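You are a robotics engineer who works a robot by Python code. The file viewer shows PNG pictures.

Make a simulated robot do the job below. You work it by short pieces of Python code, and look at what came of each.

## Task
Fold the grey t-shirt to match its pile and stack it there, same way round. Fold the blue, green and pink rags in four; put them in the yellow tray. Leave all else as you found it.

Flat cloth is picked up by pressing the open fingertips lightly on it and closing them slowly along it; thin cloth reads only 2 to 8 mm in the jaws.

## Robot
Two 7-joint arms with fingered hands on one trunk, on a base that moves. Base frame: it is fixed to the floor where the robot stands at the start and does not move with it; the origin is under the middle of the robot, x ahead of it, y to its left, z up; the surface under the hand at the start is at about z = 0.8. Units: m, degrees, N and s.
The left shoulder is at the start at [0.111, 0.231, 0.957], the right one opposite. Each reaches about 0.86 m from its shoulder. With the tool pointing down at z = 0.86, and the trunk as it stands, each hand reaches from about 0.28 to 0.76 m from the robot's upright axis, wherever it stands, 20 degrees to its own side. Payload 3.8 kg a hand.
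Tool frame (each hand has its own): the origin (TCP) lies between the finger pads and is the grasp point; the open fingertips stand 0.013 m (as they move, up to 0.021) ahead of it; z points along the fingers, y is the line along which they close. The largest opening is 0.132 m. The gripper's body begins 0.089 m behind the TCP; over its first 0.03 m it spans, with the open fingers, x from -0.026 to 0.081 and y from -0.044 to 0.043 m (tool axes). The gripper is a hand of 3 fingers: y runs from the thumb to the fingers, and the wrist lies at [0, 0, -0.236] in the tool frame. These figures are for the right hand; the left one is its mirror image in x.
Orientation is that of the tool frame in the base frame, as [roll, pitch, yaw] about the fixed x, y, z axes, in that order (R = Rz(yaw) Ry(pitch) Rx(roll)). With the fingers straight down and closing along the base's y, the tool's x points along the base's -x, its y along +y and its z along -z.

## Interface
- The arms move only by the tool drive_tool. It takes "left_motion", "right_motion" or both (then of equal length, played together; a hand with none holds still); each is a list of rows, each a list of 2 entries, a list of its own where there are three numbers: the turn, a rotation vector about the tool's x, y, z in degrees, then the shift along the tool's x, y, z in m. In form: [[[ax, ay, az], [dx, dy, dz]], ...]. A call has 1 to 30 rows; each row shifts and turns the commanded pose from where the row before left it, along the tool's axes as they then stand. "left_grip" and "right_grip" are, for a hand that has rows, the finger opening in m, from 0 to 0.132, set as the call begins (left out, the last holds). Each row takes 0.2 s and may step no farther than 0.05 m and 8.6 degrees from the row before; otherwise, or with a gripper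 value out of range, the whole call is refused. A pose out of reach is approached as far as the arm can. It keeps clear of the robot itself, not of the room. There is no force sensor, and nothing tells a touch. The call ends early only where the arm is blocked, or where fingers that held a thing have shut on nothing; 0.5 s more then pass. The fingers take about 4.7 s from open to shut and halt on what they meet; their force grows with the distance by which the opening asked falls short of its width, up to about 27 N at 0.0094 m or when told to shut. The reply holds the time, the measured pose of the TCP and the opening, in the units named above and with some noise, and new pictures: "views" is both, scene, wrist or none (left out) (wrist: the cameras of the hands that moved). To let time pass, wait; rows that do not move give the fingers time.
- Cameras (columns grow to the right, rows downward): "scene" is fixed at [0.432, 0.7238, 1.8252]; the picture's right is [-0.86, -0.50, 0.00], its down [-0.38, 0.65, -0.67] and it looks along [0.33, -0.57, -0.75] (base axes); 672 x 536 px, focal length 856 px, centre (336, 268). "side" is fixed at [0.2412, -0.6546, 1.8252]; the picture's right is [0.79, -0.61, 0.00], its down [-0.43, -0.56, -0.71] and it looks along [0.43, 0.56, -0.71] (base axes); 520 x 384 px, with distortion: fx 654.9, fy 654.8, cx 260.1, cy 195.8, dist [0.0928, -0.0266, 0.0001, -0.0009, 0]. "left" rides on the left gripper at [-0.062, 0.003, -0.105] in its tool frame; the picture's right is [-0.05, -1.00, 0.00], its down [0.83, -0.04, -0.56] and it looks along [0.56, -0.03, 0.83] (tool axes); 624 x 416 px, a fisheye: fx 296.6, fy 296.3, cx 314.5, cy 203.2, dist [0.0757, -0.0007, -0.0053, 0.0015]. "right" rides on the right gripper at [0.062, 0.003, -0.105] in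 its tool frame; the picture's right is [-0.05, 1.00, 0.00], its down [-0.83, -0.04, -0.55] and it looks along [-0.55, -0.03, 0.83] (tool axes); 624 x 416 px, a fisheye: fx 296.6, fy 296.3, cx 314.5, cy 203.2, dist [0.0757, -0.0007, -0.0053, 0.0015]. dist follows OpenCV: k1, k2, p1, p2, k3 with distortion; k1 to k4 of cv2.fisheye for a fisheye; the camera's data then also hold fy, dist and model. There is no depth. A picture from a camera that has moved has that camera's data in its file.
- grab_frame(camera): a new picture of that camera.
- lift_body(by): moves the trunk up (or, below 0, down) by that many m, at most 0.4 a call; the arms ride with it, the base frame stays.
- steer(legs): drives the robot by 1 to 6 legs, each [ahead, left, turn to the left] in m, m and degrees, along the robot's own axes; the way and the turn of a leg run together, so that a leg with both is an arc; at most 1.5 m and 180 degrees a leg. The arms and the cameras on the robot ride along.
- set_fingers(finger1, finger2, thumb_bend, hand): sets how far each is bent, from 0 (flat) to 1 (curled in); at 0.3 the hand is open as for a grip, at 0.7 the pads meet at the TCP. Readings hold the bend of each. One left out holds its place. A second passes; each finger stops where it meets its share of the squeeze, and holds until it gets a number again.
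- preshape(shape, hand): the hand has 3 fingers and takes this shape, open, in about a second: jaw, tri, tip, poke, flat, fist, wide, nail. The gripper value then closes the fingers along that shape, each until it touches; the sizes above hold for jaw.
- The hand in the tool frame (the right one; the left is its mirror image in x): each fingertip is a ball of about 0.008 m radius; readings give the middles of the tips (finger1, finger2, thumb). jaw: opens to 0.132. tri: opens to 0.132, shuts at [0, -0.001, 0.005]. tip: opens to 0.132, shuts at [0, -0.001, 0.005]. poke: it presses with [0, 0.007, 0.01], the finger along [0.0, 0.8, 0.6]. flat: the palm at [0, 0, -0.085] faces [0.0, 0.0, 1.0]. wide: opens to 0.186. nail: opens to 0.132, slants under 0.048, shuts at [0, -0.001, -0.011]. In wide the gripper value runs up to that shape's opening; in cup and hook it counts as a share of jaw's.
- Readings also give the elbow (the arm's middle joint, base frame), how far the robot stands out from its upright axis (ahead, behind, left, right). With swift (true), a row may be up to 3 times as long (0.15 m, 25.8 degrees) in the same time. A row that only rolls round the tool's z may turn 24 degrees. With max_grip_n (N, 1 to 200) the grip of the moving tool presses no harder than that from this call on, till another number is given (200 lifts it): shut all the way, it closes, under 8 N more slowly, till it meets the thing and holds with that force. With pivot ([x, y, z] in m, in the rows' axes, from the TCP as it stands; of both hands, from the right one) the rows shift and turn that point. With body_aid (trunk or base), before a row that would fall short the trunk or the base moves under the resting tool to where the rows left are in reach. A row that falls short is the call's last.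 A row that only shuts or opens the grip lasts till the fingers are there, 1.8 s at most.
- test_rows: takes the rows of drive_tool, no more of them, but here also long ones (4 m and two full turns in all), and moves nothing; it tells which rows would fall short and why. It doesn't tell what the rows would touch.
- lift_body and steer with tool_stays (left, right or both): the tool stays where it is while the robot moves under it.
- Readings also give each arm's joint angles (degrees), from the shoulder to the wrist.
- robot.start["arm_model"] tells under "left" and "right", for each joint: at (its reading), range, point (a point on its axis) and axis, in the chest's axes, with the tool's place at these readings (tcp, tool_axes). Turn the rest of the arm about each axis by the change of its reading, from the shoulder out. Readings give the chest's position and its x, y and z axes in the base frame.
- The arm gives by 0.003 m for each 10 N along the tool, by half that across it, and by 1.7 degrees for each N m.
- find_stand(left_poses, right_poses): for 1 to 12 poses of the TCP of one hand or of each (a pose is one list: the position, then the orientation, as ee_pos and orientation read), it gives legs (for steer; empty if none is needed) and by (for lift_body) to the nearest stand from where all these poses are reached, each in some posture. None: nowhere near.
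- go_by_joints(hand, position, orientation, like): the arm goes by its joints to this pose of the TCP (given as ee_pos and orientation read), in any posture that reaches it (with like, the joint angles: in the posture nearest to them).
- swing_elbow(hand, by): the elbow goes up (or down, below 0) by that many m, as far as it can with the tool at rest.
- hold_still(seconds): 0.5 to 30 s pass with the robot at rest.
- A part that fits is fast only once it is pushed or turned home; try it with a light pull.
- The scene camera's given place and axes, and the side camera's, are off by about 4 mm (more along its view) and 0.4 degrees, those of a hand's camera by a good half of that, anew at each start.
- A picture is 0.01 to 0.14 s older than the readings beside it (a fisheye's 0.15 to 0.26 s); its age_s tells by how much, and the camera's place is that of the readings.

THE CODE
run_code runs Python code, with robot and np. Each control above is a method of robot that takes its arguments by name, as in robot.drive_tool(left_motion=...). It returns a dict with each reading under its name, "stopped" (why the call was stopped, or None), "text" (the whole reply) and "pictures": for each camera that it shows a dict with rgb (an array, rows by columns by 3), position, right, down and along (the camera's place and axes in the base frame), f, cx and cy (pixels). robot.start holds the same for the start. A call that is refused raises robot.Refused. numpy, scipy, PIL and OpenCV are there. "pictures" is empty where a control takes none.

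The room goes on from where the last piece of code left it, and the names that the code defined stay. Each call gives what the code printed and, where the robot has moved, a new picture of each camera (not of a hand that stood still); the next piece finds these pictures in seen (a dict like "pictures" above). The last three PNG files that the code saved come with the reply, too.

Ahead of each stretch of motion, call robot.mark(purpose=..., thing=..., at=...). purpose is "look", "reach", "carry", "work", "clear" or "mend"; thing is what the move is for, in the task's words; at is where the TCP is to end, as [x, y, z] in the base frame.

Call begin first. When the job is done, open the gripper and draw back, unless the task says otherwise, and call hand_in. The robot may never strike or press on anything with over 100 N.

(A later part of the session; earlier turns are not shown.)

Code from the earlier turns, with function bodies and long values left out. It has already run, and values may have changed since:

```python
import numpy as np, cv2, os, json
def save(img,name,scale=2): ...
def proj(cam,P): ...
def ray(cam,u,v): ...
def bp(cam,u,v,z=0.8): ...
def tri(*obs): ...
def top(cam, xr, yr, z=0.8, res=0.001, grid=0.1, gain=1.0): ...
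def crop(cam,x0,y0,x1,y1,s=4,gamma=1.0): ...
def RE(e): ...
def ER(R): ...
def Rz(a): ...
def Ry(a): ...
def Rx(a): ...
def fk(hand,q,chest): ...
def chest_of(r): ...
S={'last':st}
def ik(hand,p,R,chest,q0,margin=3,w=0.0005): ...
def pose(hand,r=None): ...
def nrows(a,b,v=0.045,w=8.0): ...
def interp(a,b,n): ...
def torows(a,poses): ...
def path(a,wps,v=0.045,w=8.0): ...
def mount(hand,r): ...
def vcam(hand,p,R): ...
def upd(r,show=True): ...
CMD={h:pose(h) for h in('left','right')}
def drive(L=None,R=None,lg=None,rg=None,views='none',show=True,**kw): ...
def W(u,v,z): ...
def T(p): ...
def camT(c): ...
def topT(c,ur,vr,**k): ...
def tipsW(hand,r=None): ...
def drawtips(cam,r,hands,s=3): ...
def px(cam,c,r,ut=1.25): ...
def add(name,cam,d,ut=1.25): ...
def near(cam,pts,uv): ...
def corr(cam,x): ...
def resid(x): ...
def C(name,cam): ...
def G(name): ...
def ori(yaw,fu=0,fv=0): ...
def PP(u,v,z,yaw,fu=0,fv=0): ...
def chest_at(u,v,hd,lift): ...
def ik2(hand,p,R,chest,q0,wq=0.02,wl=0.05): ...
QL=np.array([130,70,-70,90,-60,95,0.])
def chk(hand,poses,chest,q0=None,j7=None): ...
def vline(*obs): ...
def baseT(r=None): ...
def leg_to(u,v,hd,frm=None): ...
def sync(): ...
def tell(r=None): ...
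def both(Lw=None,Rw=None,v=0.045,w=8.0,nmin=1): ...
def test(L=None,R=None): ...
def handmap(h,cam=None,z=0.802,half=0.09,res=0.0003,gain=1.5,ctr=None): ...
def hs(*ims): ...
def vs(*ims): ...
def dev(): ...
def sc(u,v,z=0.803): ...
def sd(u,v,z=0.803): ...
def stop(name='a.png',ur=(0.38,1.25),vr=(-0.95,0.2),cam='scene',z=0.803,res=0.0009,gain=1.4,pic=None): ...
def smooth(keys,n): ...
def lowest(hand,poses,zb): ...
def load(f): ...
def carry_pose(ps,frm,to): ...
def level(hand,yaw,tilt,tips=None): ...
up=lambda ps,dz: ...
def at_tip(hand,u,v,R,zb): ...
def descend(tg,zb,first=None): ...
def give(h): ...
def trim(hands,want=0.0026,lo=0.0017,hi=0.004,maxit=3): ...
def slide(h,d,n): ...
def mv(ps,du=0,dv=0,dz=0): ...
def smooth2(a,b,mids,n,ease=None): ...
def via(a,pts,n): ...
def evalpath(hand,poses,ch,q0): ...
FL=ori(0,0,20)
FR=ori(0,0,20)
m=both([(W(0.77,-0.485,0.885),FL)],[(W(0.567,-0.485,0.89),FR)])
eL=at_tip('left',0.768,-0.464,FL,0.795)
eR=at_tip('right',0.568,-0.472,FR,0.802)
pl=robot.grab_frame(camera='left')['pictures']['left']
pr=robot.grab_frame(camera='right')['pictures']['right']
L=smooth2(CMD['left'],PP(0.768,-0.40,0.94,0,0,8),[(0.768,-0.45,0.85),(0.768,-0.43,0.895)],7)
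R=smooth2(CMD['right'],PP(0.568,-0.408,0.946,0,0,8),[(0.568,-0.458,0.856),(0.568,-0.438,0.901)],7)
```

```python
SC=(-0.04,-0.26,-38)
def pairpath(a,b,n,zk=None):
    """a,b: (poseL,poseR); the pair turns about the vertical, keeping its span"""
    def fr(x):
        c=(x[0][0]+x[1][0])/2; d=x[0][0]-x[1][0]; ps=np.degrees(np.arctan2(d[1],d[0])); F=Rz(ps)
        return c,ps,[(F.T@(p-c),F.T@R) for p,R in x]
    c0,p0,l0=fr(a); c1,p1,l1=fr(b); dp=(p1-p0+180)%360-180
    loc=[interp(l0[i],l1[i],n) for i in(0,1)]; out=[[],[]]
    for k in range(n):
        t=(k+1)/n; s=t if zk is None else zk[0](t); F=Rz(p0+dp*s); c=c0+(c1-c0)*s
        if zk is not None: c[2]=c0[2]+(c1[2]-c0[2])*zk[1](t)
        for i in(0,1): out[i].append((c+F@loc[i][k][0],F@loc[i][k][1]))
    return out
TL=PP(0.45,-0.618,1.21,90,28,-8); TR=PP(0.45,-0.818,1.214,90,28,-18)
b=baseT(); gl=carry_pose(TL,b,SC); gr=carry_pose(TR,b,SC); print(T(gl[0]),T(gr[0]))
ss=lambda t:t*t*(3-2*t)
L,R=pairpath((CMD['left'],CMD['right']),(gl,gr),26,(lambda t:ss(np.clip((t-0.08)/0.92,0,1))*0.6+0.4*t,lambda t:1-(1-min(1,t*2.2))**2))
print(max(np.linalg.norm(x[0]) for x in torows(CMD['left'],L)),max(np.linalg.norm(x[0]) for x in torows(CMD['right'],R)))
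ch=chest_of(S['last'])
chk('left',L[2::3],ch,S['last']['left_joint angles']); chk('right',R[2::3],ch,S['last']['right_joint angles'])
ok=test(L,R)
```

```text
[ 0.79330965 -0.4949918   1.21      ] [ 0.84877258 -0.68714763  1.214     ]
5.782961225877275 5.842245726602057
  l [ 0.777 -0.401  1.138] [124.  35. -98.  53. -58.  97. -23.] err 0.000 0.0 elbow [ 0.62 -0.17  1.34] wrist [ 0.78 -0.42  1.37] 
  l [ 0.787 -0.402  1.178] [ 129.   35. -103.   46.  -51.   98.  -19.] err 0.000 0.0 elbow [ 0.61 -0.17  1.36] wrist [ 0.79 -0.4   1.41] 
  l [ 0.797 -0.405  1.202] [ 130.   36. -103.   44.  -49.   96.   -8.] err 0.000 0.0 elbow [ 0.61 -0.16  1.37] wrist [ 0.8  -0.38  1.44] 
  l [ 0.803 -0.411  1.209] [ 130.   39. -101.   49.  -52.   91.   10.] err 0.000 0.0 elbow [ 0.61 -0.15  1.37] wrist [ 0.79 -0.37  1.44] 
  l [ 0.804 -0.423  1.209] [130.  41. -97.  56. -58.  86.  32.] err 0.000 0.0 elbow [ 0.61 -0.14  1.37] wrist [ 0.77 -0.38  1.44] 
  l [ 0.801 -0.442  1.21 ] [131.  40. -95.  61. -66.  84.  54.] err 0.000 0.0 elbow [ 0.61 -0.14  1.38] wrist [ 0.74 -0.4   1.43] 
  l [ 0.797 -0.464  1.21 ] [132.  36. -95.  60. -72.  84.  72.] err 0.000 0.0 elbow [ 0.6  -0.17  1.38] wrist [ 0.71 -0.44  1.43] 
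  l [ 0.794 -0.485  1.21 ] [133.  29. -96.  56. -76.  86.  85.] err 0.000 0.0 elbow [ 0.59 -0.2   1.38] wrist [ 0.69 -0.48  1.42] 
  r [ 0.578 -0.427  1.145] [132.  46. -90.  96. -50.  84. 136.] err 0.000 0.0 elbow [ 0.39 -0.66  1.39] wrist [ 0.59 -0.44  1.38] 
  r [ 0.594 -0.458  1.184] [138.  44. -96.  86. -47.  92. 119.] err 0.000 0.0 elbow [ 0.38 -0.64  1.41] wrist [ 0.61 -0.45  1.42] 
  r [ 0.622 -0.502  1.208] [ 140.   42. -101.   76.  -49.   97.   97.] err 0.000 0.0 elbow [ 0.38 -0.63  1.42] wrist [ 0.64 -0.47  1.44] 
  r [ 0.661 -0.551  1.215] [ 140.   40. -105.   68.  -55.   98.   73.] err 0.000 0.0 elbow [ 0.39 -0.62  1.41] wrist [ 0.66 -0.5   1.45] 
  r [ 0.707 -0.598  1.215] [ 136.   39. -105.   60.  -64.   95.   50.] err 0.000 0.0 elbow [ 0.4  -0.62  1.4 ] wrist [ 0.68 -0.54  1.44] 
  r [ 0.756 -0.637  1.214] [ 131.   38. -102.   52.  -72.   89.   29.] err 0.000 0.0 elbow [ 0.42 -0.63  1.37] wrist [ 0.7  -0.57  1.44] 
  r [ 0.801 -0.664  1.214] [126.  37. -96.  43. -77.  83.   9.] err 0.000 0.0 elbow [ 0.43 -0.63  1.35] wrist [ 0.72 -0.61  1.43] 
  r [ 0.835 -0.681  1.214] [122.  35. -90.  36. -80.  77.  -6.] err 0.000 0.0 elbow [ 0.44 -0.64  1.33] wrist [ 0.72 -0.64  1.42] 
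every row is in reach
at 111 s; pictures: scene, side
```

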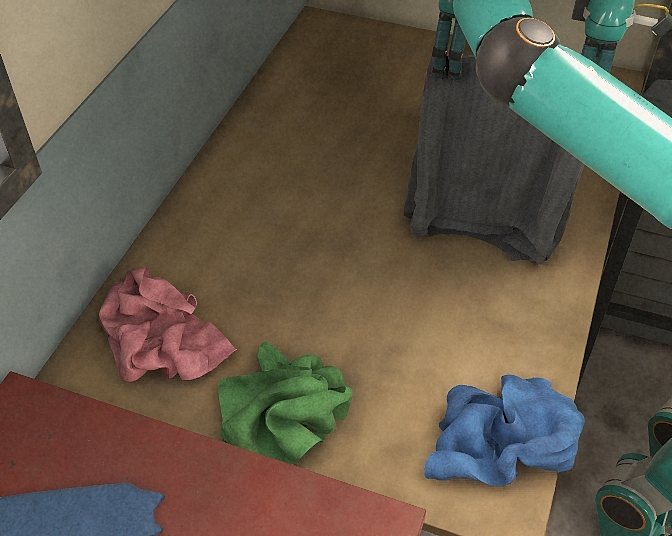

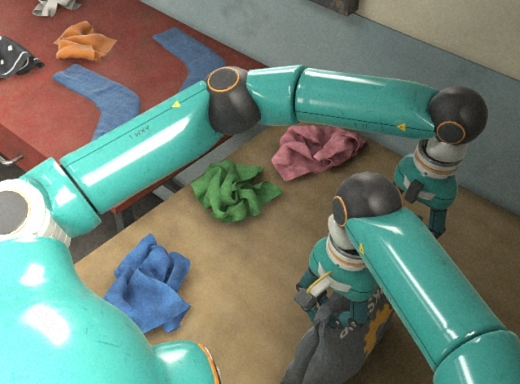

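```python
r=drive(L=L,R=R,show=False); dev()
if not r['stopped']:
    r=upd(robot.steer(legs=[leg_to(-0.045,-0.255,-36)]),False); tell(); sync()
```

```text
left dev mm [-1.6  1.   2.9] rot [-0.1 -0.1  0. ] w 0.0035 tips [[-11.8, 11.0, 6.2], [11.9, 10.3, 6.4], [0.3, -9.1, 2.6]] tipz [1.1928 1.1961 1.2069] [0.68, 0.69, 0.69]
right dev mm [-2.5  1.5  4.6] rot [ 0.3  0.3 -0.1] w 0.0015 tips [[11.5, 9.1, 5.9], [-12.4, 8.7, 4.8], [0.2, -10.9, 3.8]] tipz [1.2049 1.1988 1.2126] [0.69, 0.69, 0.69]
base T [-3.60e-02 -2.49e-01 -3.62e+01] out [0.75, 0.28, 0.3, 0.33] stopped None t 119.5 chest z 1.1751
  l [ 0.4564 -0.5977  1.2125] z [ 0.47 -0.12 -0.87] y [-0.88 -0.06 -0.47] w 0.0035 elb [ 0.33 -0.28  1.36] q [130, 26, -90, 54, -85, 91, 90]
  r [ 0.4619 -0.7974  1.2174] z [ 0.47 -0.29 -0.83] y [-0.88 -0.1  -0.46] w 0.0015 elb [ 0.07 -0.65  1.33] q [121, 36, -87, 36, -82, 74, -11]
at 120 s; pictures: scene, right, left, side
```

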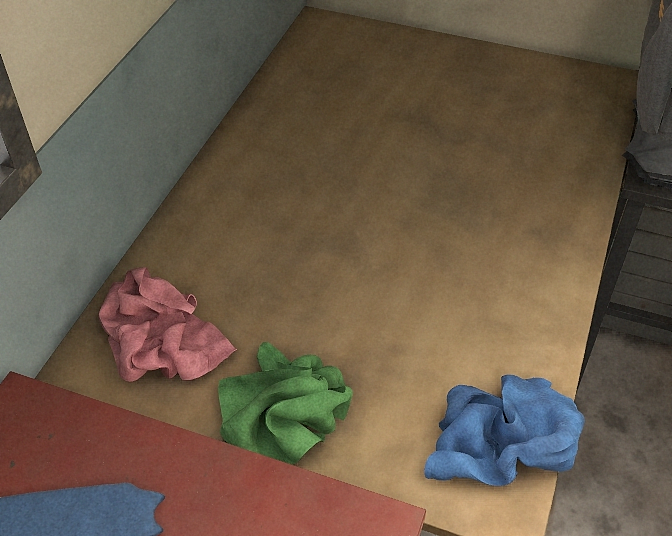

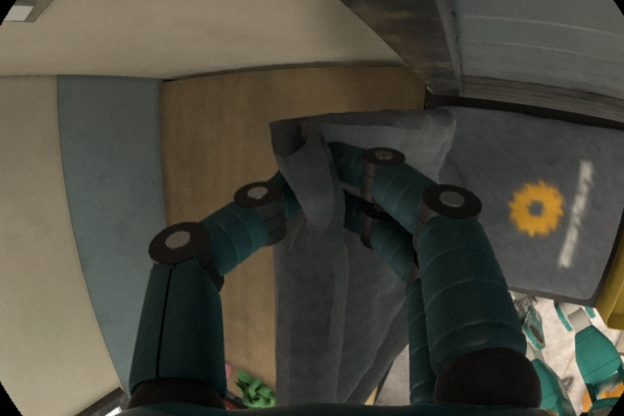

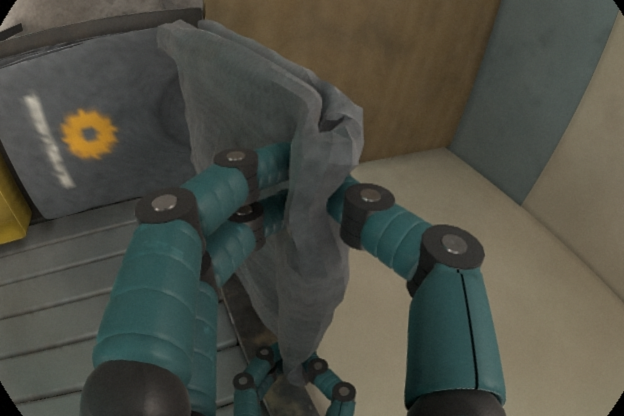

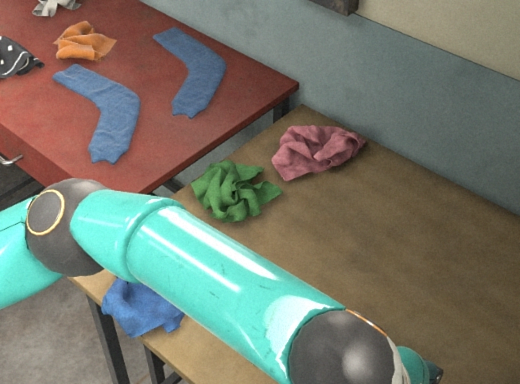

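```python
cl=G('left'); cr=G('right'); cs=G('scene')
k=dict(ur=(0.05,0.6),vr=(-0.93,-0.5),res=0.0008,gain=1.6,grid=0.05)
save(hs(topT(cl,z=0.845,**k),topT(cr,z=0.845,**k)),'a.png',1)
save(hs(crop(cs,590,0,672,210,5,0.55),vs(crop(cl,120,0,400,170,3,0.7),crop(cr,250,60,530,230,3,0.6))),'b.png',1)
print('logo',T(tri((cl,90,133),(cr,536,207))[0]))
for z in(0.86,0.88,0.9): print(z,T(bp(cl,158,32,z)).round(3),T(bp(cl,190,22,z)).round(3),T(bp(cr,455,112,z)).round(3))
```

```text
logo [ 0.28219518 -0.72991866  0.82897197]
0.86 [ 0.409 -0.591  0.86 ] [ 0.452 -0.582  0.86 ] [ 0.43  -0.854  0.86 ]
0.88 [ 0.409 -0.588  0.88 ] [ 0.45  -0.579  0.88 ] [ 0.429 -0.853  0.88 ]
0.9 [ 0.409 -0.585  0.9  ] [ 0.448 -0.577  0.9  ] [ 0.428 -0.852  0.9  ]
at 122 s; pictures: a.png, b.png
```

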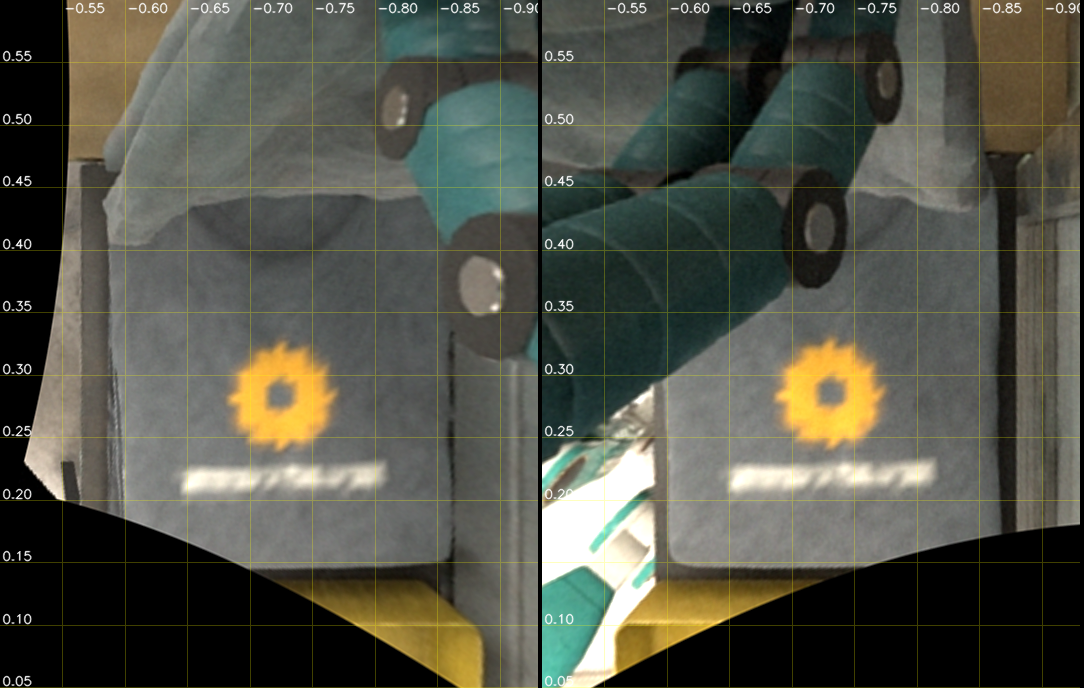

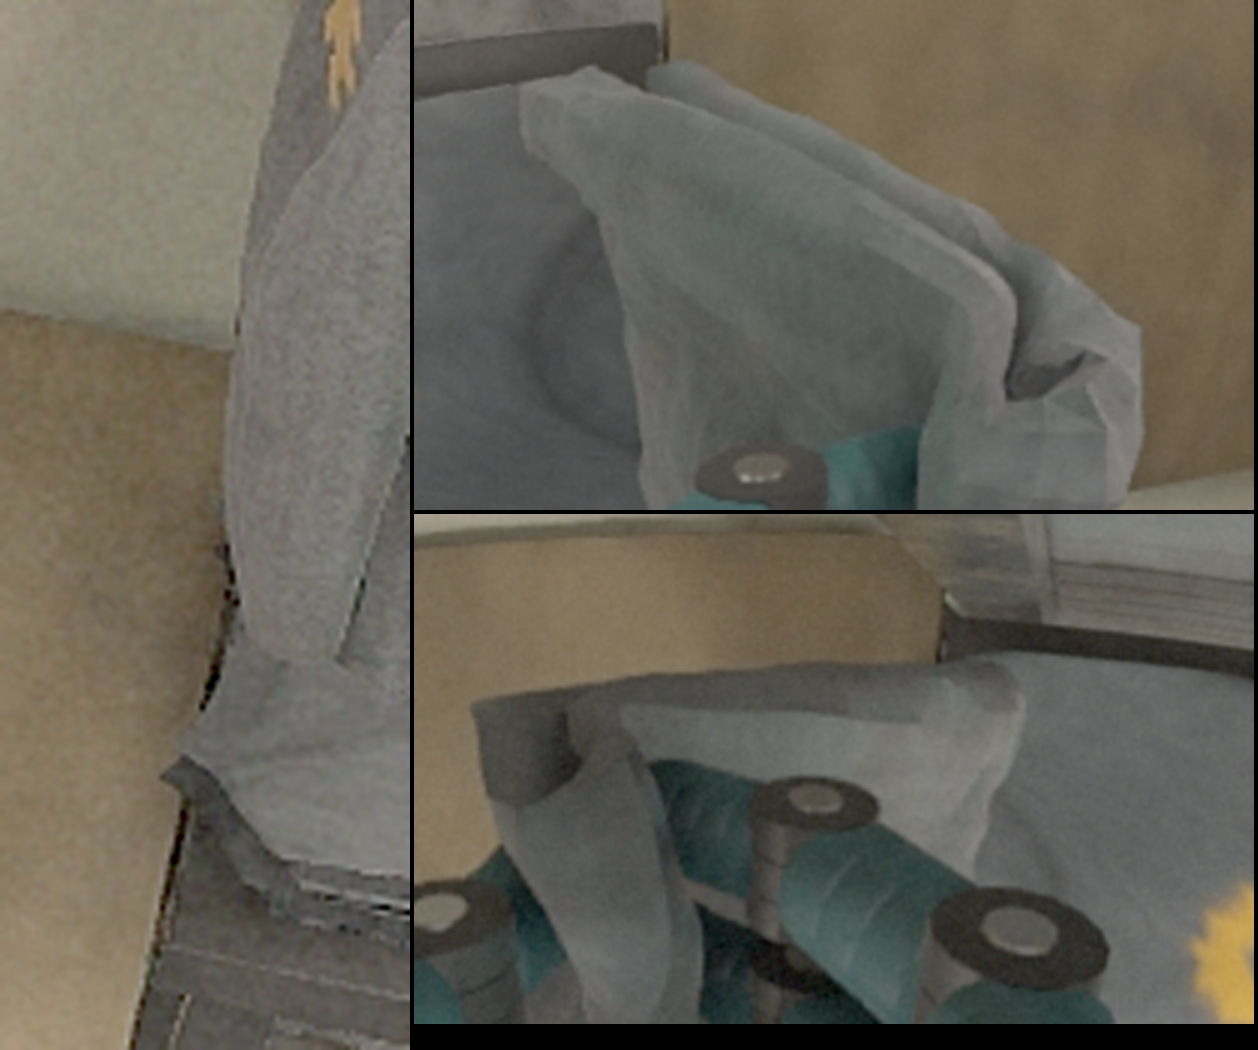

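```python
kL=[(0.4564,-0.598,1.2125,90,28,-7),(0.478,-0.604,1.195,90,30,-7),(0.468,-0.607,1.162,90,30,-7),(0.43,-0.607,1.115,90,30,-7),(0.38,-0.607,1.062,90,30,-7),(0.33,-0.607,1.012,90,30,-7)]
kR=[(0.4619,-0.797,1.217,90,28,-17),(0.480,-0.804,1.199,90,30,-17),(0.469,-0.807,1.166,90,30,-17),(0.43,-0.807,1.119,90,30,-17),(0.38,-0.807,1.066,90,30,-17),(0.33,-0.807,1.016,90,30,-17)]
L=smooth(kL,15); R=smooth(kR,15)
chk('right',R[2::3],chest_of(S['last']),S['last']['right_joint angles'])
if test(L,R): r=drive(L=L,R=R,show=False); dev(); tell()
cl=G('left'); cr=G('right'); cs=G('scene')
k=dict(ur=(0.05,0.6),vr=(-0.93,-0.5),res=0.0008,gain=1.6,grid=0.05)
save(hs(topT(cl,z=0.85,**k),topT(cr,z=0.85,**k),crop(cs,590,20,672,210,4,0.55)),'a.png',1)
```

```text
r [ 0.48  -0.804  1.199] [118.  32. -84.  28. -83.  72. -14.] err 0.000 0.0 elbow [ 0.09 -0.64  1.31] wrist [ 0.36 -0.74  1.39] 
  r [ 0.469 -0.807  1.166] [115.  39. -84.  43. -86.  68.  -6.] err 0.000 0.0 elbow [ 0.07 -0.68  1.3 ] wrist [ 0.35 -0.74  1.36] 
  r [ 0.43  -0.807  1.119] [110.  50. -85.  65. -92.  64.   6.] err 0.000 0.0 elbow [ 0.02 -0.72  1.29] wrist [ 0.31 -0.74  1.31] 
  r [ 0.38  -0.807  1.066] [105.  60. -85.  83. -98.  60.  15.] err 0.000 0.0 elbow [-0.04 -0.75  1.27] wrist [ 0.26 -0.74  1.26] 
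  r [ 0.33  -0.807  1.016] [  98.   68.  -85.   96. -106.   57.   21.] err 0.000 0.0 elbow [-0.08 -0.77  1.25] wrist [ 0.21 -0.74  1.21] 
every row is in reach
left dev mm [-1.   0.1 -0.3] rot [-0.1 -0.1  0. ] w 0.0037 tips [[-11.8, 11.0, 6.2], [11.9, 10.3, 6.4], [0.3, -9.1, 2.6]] tipz [0.9915 0.9944 1.006 ] [0.68, 0.69, 0.69]
right dev mm [-1.1  0.3  0.4] rot [-0.  -0.  -0.2] w 0.0015 tips [[11.5, 9.1, 5.9], [-12.4, 8.7, 4.8], [0.2, -10.9, 3.8]] tipz [1.0023 0.9967 1.0107] [0.69, 0.69, 0.69]
base T [-3.60e-02 -2.49e-01 -3.62e+01] out [0.65, 0.28, 0.31, 0.52] stopped None t 125.2 chest z 1.1753
  l [ 0.329  -0.6069  1.0117] z [ 0.5  -0.12 -0.86] y [-0.87 -0.03 -0.5 ] w 0.0037 elb [ 0.32 -0.32  1.3 ] q [121, 18, -96, 82, -95, 82, 126]
  r [ 0.3289 -0.8067  1.0164] z [ 0.49 -0.28 -0.82] y [-0.87 -0.08 -0.49] w 0.0015 elb [-0.08 -0.76  1.28] q [106, 68, -96, 96, -102, 51, 23]
at 125 s; pictures: scene, right, left, side, a.png
```

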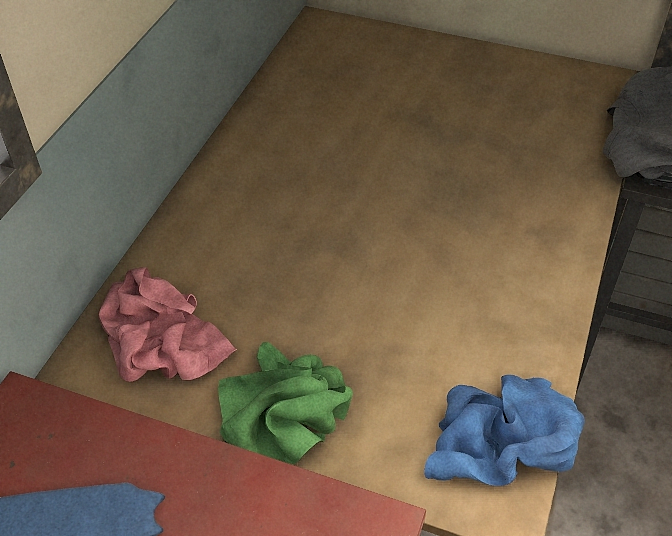

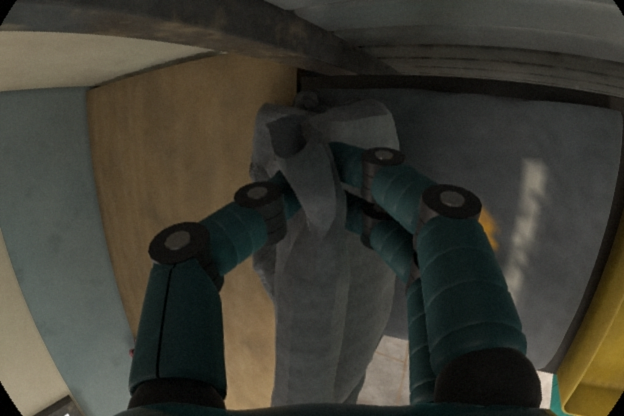

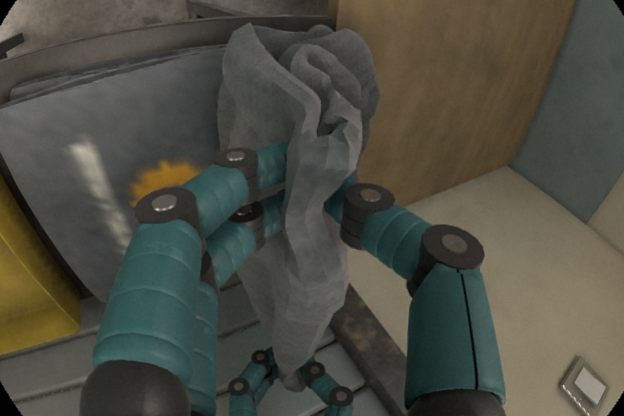

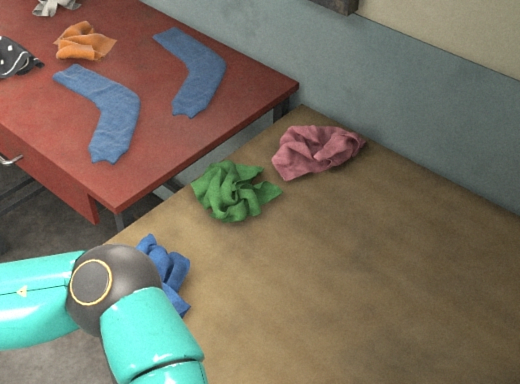

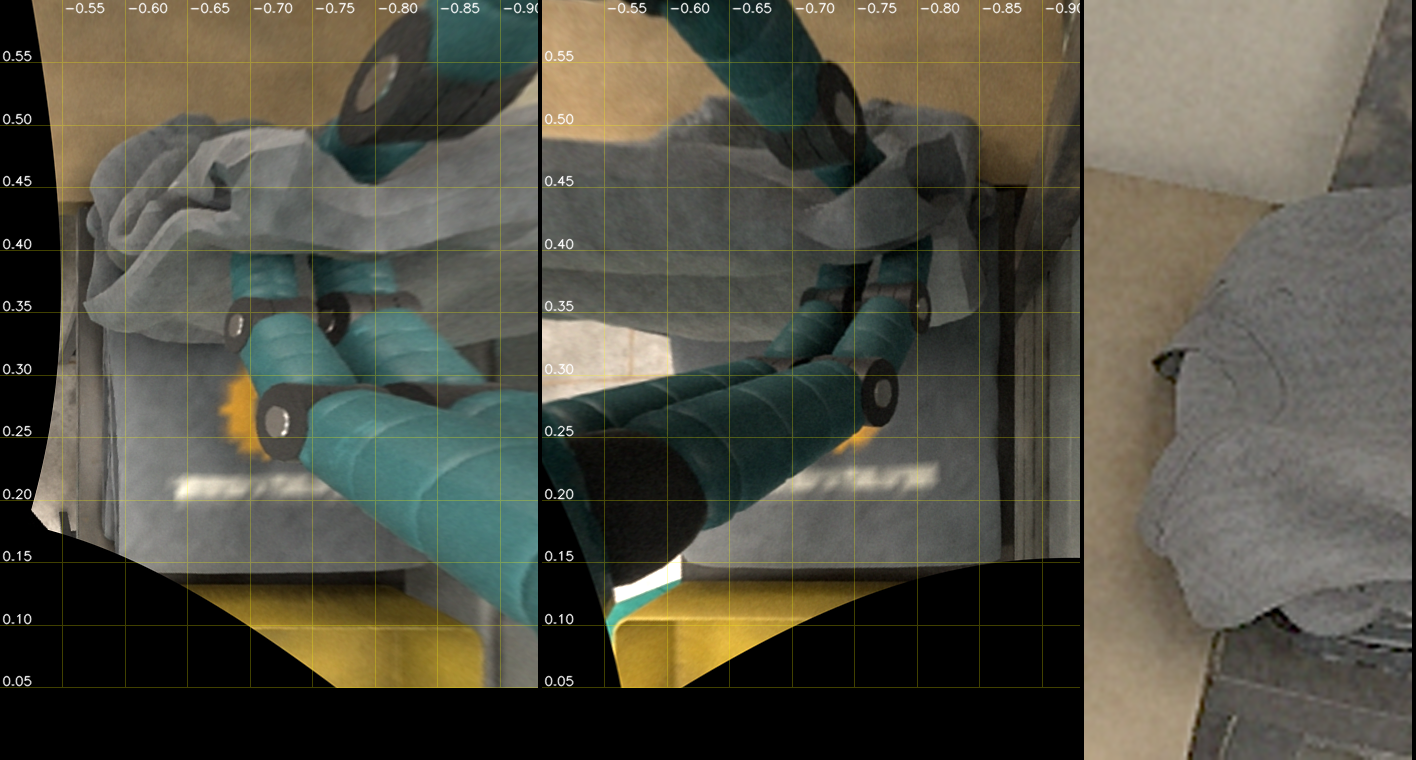

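```python
fr=[robot.grab_frame(camera='scene')['pictures']['scene']['rgb'].astype(float) for _ in range(4)]
av=np.mean(fr,0)
save(hs(crop(av,590,55,672,200,7,0.5),crop(cl,200,0,400,150,4,0.7)),'a.png',1)
for nm,uv in dict(tipnear=(605,152),tipfar=(607,110),shoulder=(621,176)).items(): print(nm,sc(*uv,0.85))
print('pile tips before',sc(623,154,0.84),sc(633,101,0.84))
```

```text
tipnear [ 0.518 -0.59   0.85 ]
tipfar [ 0.533 -0.709  0.85 ]
shoulder [ 0.483 -0.537  0.85 ]
pile tips before [ 0.488 -0.608  0.84 ] [ 0.491 -0.767  0.84 ]
at 126 s; pictures: a.png
```

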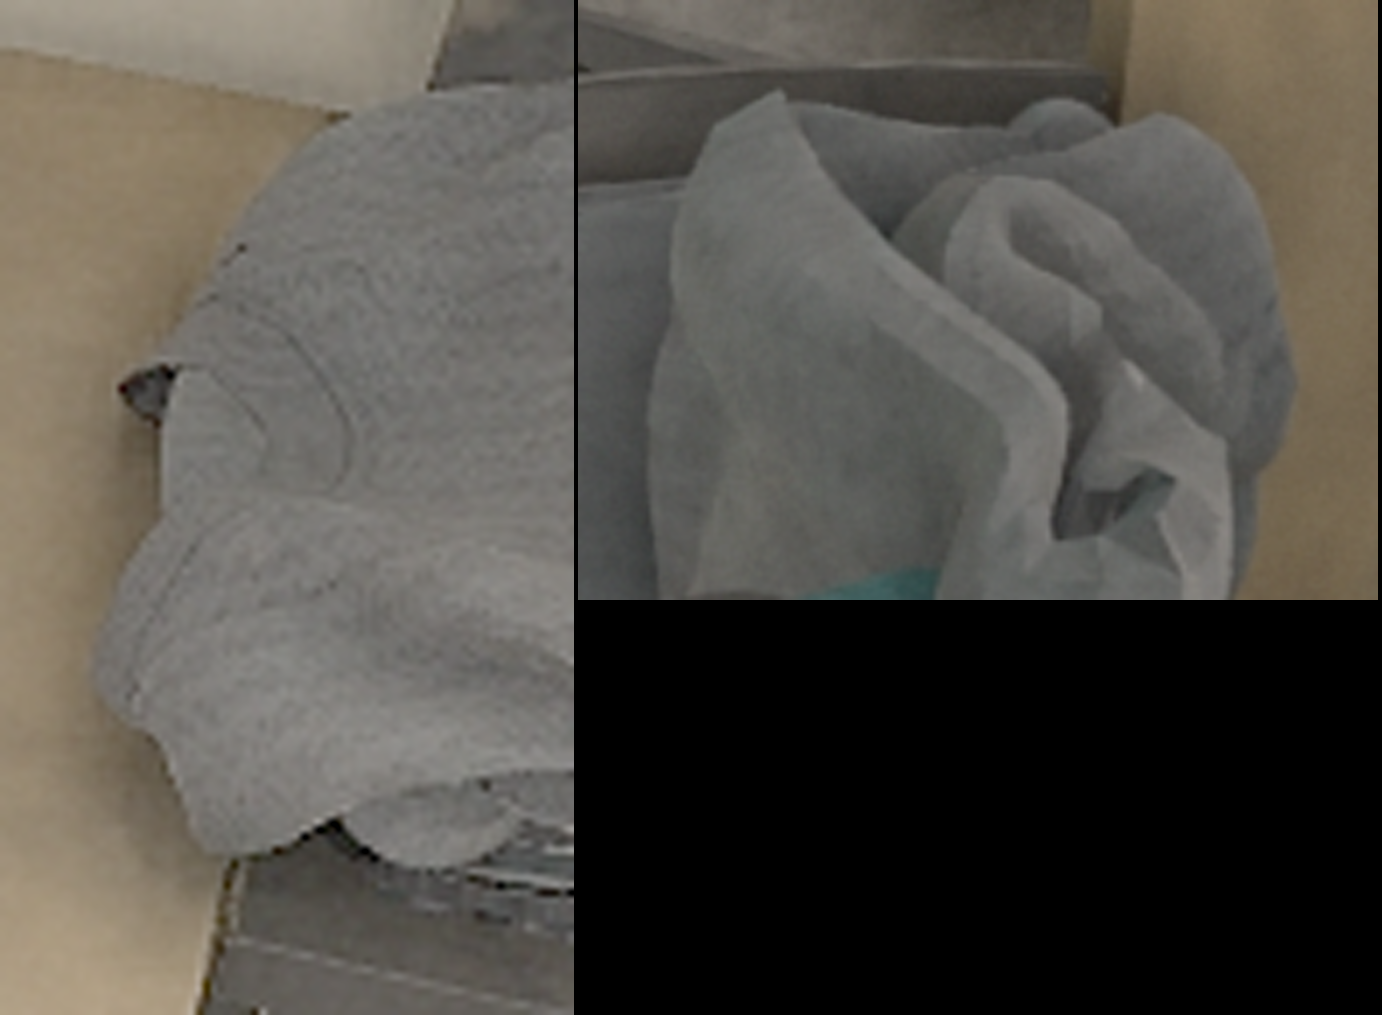

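```python
m=both([PP(0.25,-0.619,1.008,90,28,-7)],[PP(0.25,-0.819,1.012,90,28,-19)],v=0.014)
chk('right',m['R'][-1:],chest_of(S['last']),S['last']['right_joint angles'])
if test(**m): r=drive(**m,show=False); dev(); tell()
def avg(cam,n=3):
    ps=[robot.grab_frame(camera=cam)['pictures'][cam] for _ in range(n)]; c=dict(ps[-1]); c['rgb']=np.mean([p['rgb'] for p in ps],0).round().astype(np.uint8); return C(cam,c)
cl=G('left'); cr=G('right'); cs=avg('scene')
k=dict(ur=(0.05,0.6),vr=(-0.93,-0.5),res=0.0008,gain=1.6,grid=0.05)
save(hs(topT(cl,z=0.85,**k),topT(cr,z=0.85,**k),crop(cs,590,55,672,200,5,0.5)),'a.png',1)
```

```text
r [ 0.25  -0.819  1.012] [  99.   81.  -90.  109. -107.   56.   23.] err 0.000 0.0 elbow [-0.15 -0.77  1.27] wrist [ 0.14 -0.75  1.21] 
every row is in reach
left dev mm [-1.2 -0.1  0.1] rot [-0.   0.  -0.1] w 0.0037 tips [[-11.8, 11.0, 6.2], [11.9, 10.3, 6.4], [0.3, -9.1, 2.6]] tipz [0.9881 0.9911 1.0021] [0.68, 0.69, 0.69]
right dev mm [-1.1  0.3  0.4] rot [ 0.1 -0.1  0.1] w 0.0015 tips [[11.5, 9.1, 5.9], [-12.4, 8.7, 4.8], [0.2, -10.9, 3.8]] tipz [0.9989 0.9925 1.0063] [0.69, 0.69, 0.69]
base T [ -0.037  -0.249 -36.2  ] out [0.59, 0.28, 0.31, 0.56] stopped None t 128.0 chest z 1.1753
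  l [ 0.2488 -0.6191  1.0081] z [ 0.47 -0.12 -0.88] y [-0.88 -0.03 -0.47] w 0.0037 elb [ 0.29 -0.34  1.3 ] q [123, 10, -92, 80, -92, 84, 132]
  r [ 0.2489 -0.8187  1.0124] z [ 0.46 -0.31 -0.83] y [-0.88 -0.08 -0.46] w 0.0015 elb [-0.15 -0.77  1.28] q [105, 81, -97, 110, -106, 53, 24]
at 128 s; pictures: scene, right, left, side, a.png
```

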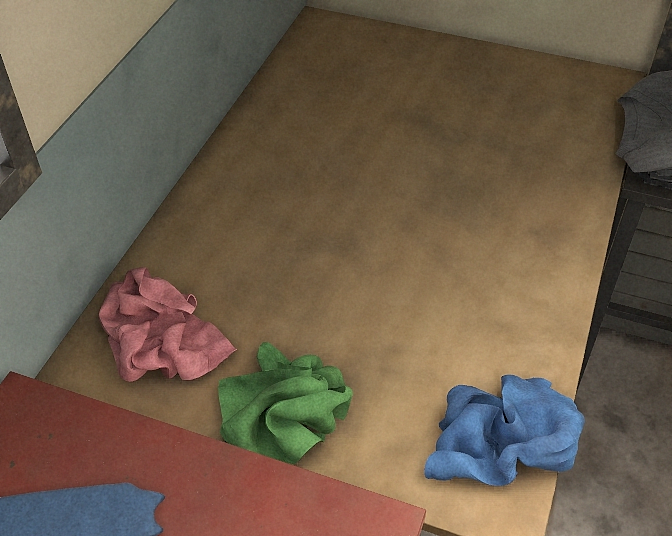

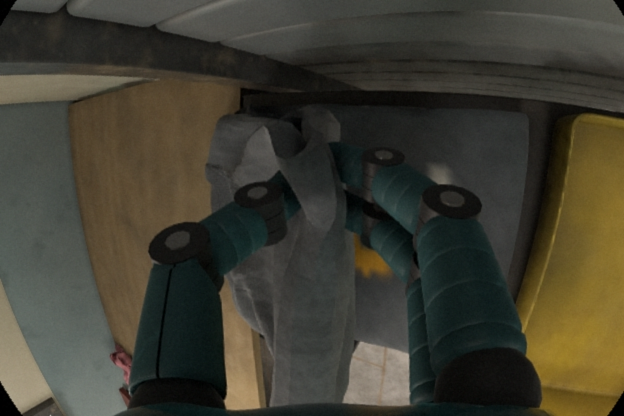

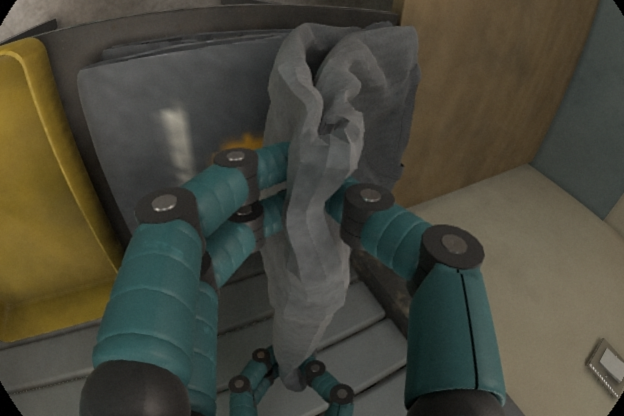

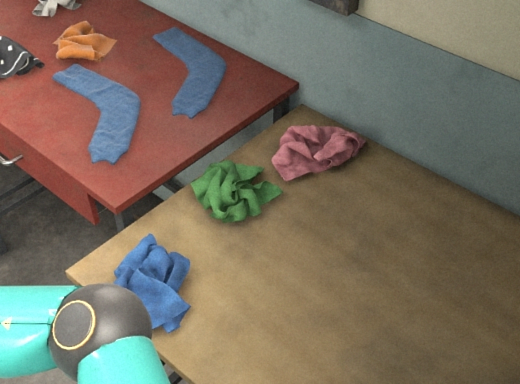

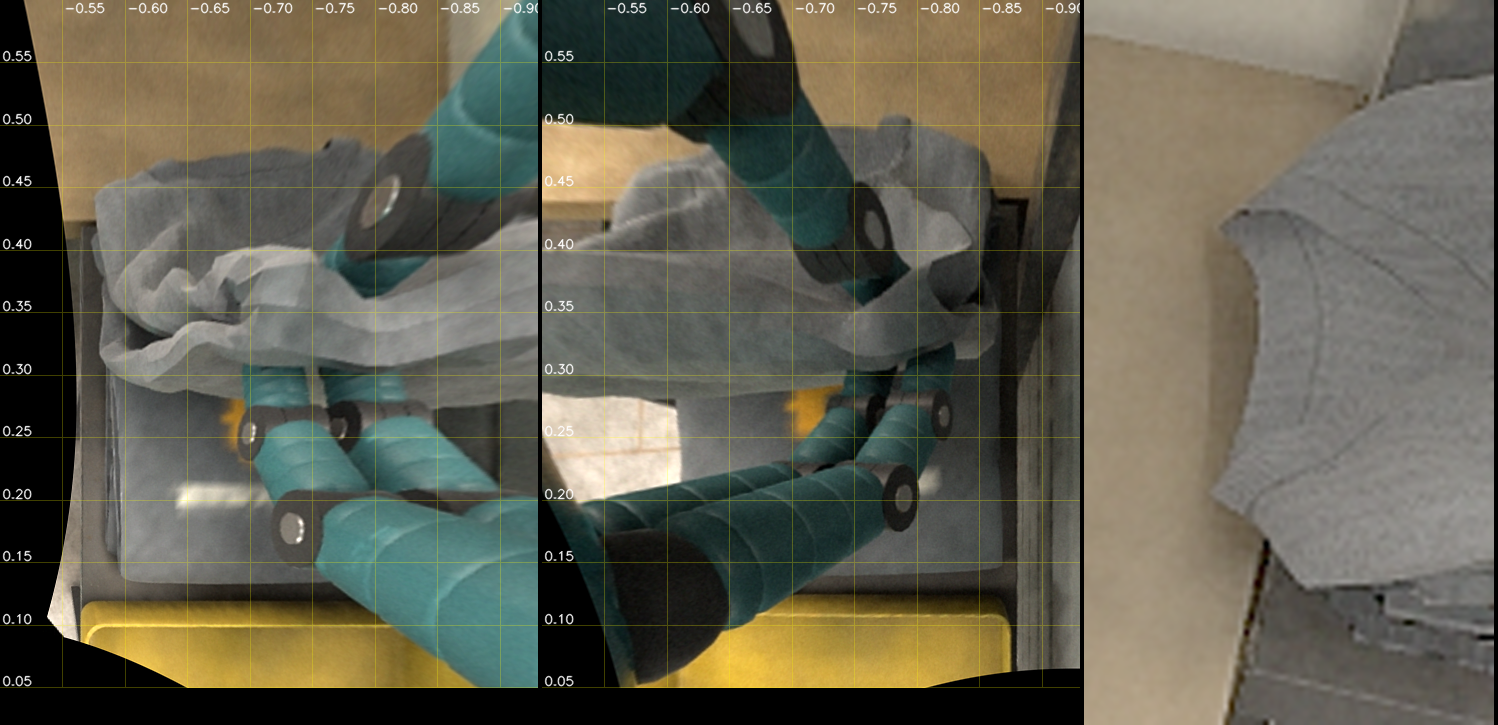

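```python
print(sc(616,154,0.86),sc(617,100,0.86))
L=smooth([(0.25,-0.619,1.008,90,28,-7),(0.218,-0.621,0.965,90,25,-6),(0.19,-0.623,0.925,90,21,-5),(0.172,-0.624,0.893,90,16,-4)],9)
R=smooth([(0.25,-0.819,1.012,90,28,-19),(0.215,-0.821,0.969,90,25,-19),(0.186,-0.823,0.929,90,21,-19),(0.168,-0.824,0.897,90,16,-19)],9)
chk('right',R[-1:],chest_of(S['last']),S['last']['right_joint angles'])
if test(L,R): r=drive(L=L,R=R,show=False); dev(); tell()
cl=G('left'); cr=G('right'); cs=avg('scene')
k=dict(ur=(0.05,0.6),vr=(-0.93,-0.5),res=0.0008,gain=1.6,grid=0.05)
save(hs(topT(cl,z=0.85,**k),topT(cr,z=0.85,**k),crop(cs,590,55,672,200,5,0.5)),'a.png',1)
```

```text
[ 0.5   -0.579  0.86 ] [ 0.52  -0.731  0.86 ]
  r [ 0.168 -0.824  0.897] [  88.   82.  -94.  113. -116.   57.   26.] err 0.000 0.0 elbow [-0.17 -0.78  1.23] wrist [ 0.1  -0.75  1.11] 
every row is in reach
left dev mm [-0.7  0.1  0. ] rot [ 0.1  0.  -0.2] w 0.004 tips [[-11.9, 12.3, 5.3], [11.9, 10.3, 6.4], [0.3, -9.1, 2.6]] tipz [0.8757 0.8768 0.885 ] [0.68, 0.69, 0.69]
right dev mm [-1.   0.6 -0.2] rot [0.  0.3 0.1] w 0.0015 tips [[11.5, 9.1, 5.9], [-12.5, 10.4, 5.6], [-0.4, -9.6, 3.9]] tipz [0.8847 0.8768 0.8877] [0.69, 0.69, 0.69]
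base T [-3.60e-02 -2.49e-01 -3.62e+01] out [0.54, 0.28, 0.32, 0.58] stopped None t 130.8 chest z 1.1757
  l [ 0.1713 -0.6239  0.893 ] z [ 0.28 -0.07 -0.96] y [-0.96 -0.01 -0.28] w 0.004 elb [ 0.26 -0.37  1.22] q [112, -1, -93, 73, -92, 77, 134]
  r [ 0.167  -0.8234  0.8968] z [ 0.27 -0.33 -0.91] y [-0.96 -0.04 -0.27] w 0.0015 elb [-0.16 -0.78  1.25] q [95, 81, -104, 114, -116, 54, 29]
at 131 s; pictures: scene, right, left, side, a.png
```

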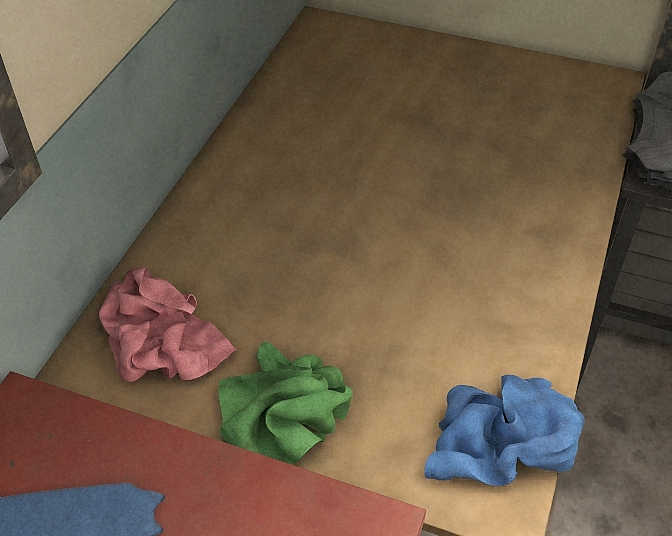

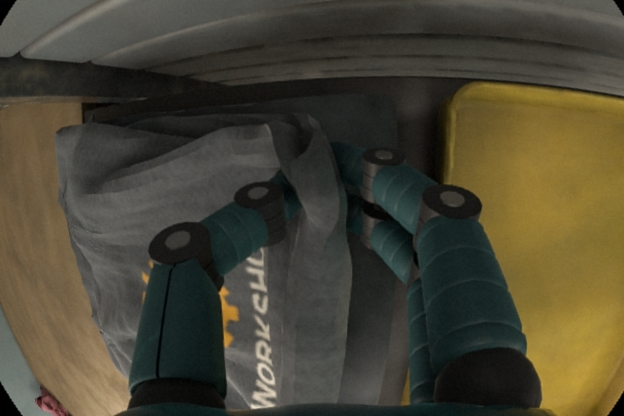

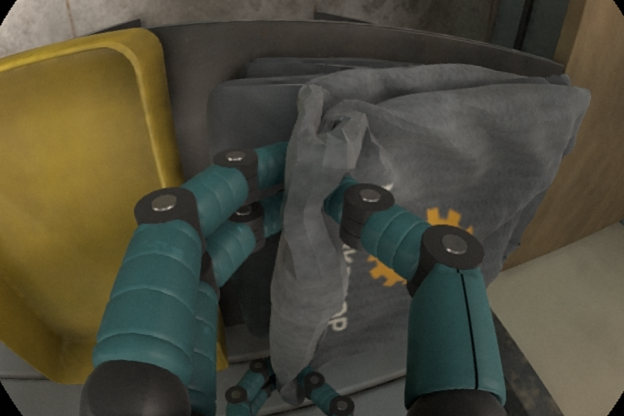

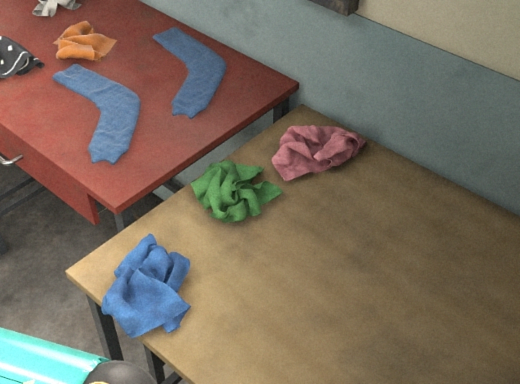

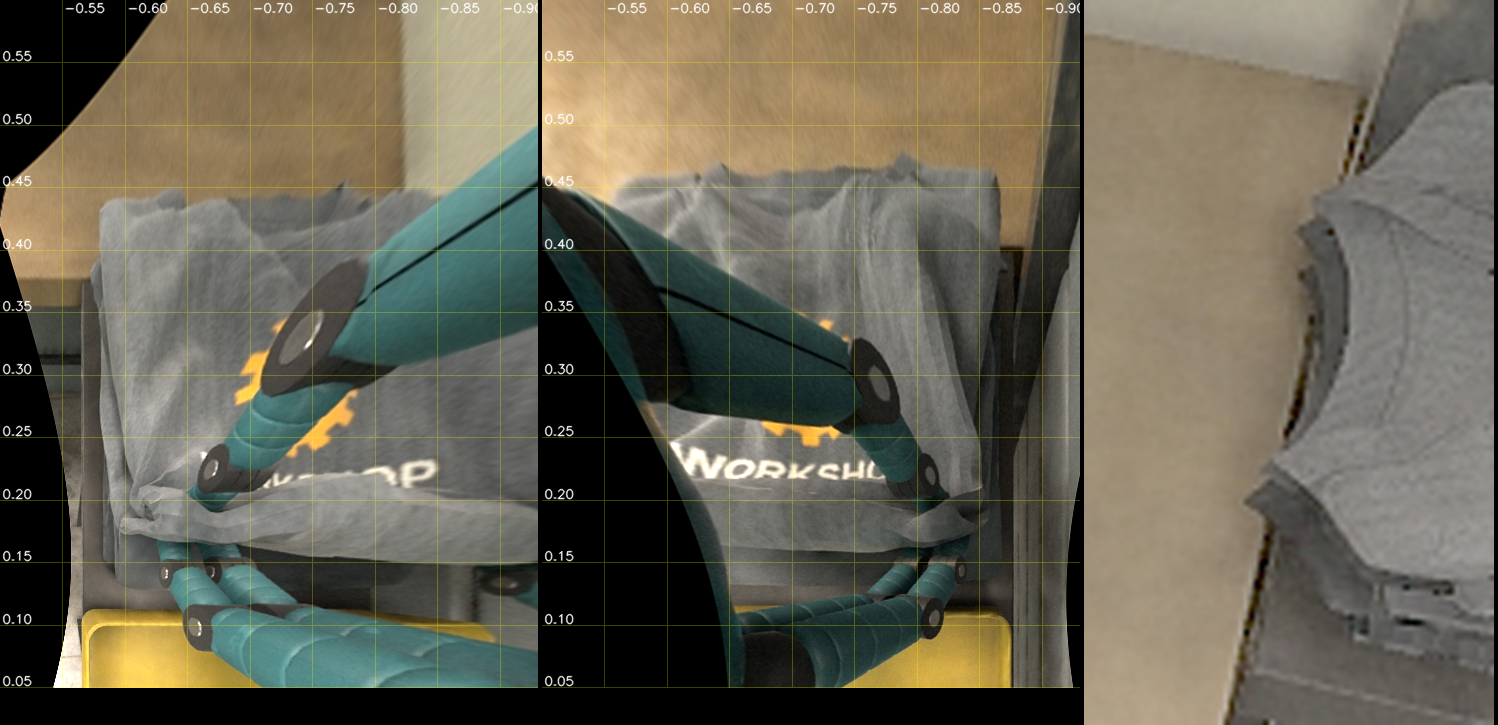

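```python
robot.mark(purpose='clear',thing='folded grey t-shirt',at=W(0.12,-0.62,0.95).round(3).tolist())
L=smooth([(0.172,-0.624,0.893,90,16,-4),(0.170,-0.624,0.892,90,8,-4)],2); R=smooth([(0.168,-0.824,0.897,90,16,-19),(0.166,-0.824,0.896,90,8,-19)],2)
r=drive(L=L+[L[-1]]*6,R=R+[R[-1]]*6,lg=0.045,rg=0.045,show=False); dev()
cl=G('left'); cr=G('right')
save(hs(handmap('left',robot.grab_frame(camera='left')['pictures']['left'],z=0.87,half=0.12,res=0.0004,gain=1.6),handmap('right',robot.grab_frame(camera='right')['pictures']['right'],z=0.87,half=0.12,res=0.0004,gain=2)),'b.png',1)
```

```text
left dev mm [-0.7  0.1 -0.2] rot [ 0.2 -0.2 -0.1] w 0.0465 tips [[-12.8, 31.1, 5.0], [11.9, 30.8, 4.6], [0.6, -31.9, 3.4]] tipz [0.8736 0.8757 0.885 ] [0.56, 0.56, 0.56]
right dev mm [-1.   0.3  0.2] rot [-0.1  0.3  0.1] w 0.047 tips [[11.8, 30.8, 4.9], [-12.2, 31.6, 5.6], [0.3, -31.6, 4.1]] tipz [0.8834 0.8747 0.8887] [0.56, 0.56, 0.56]
at 133 s; pictures: scene, right, left, side, b.png
```

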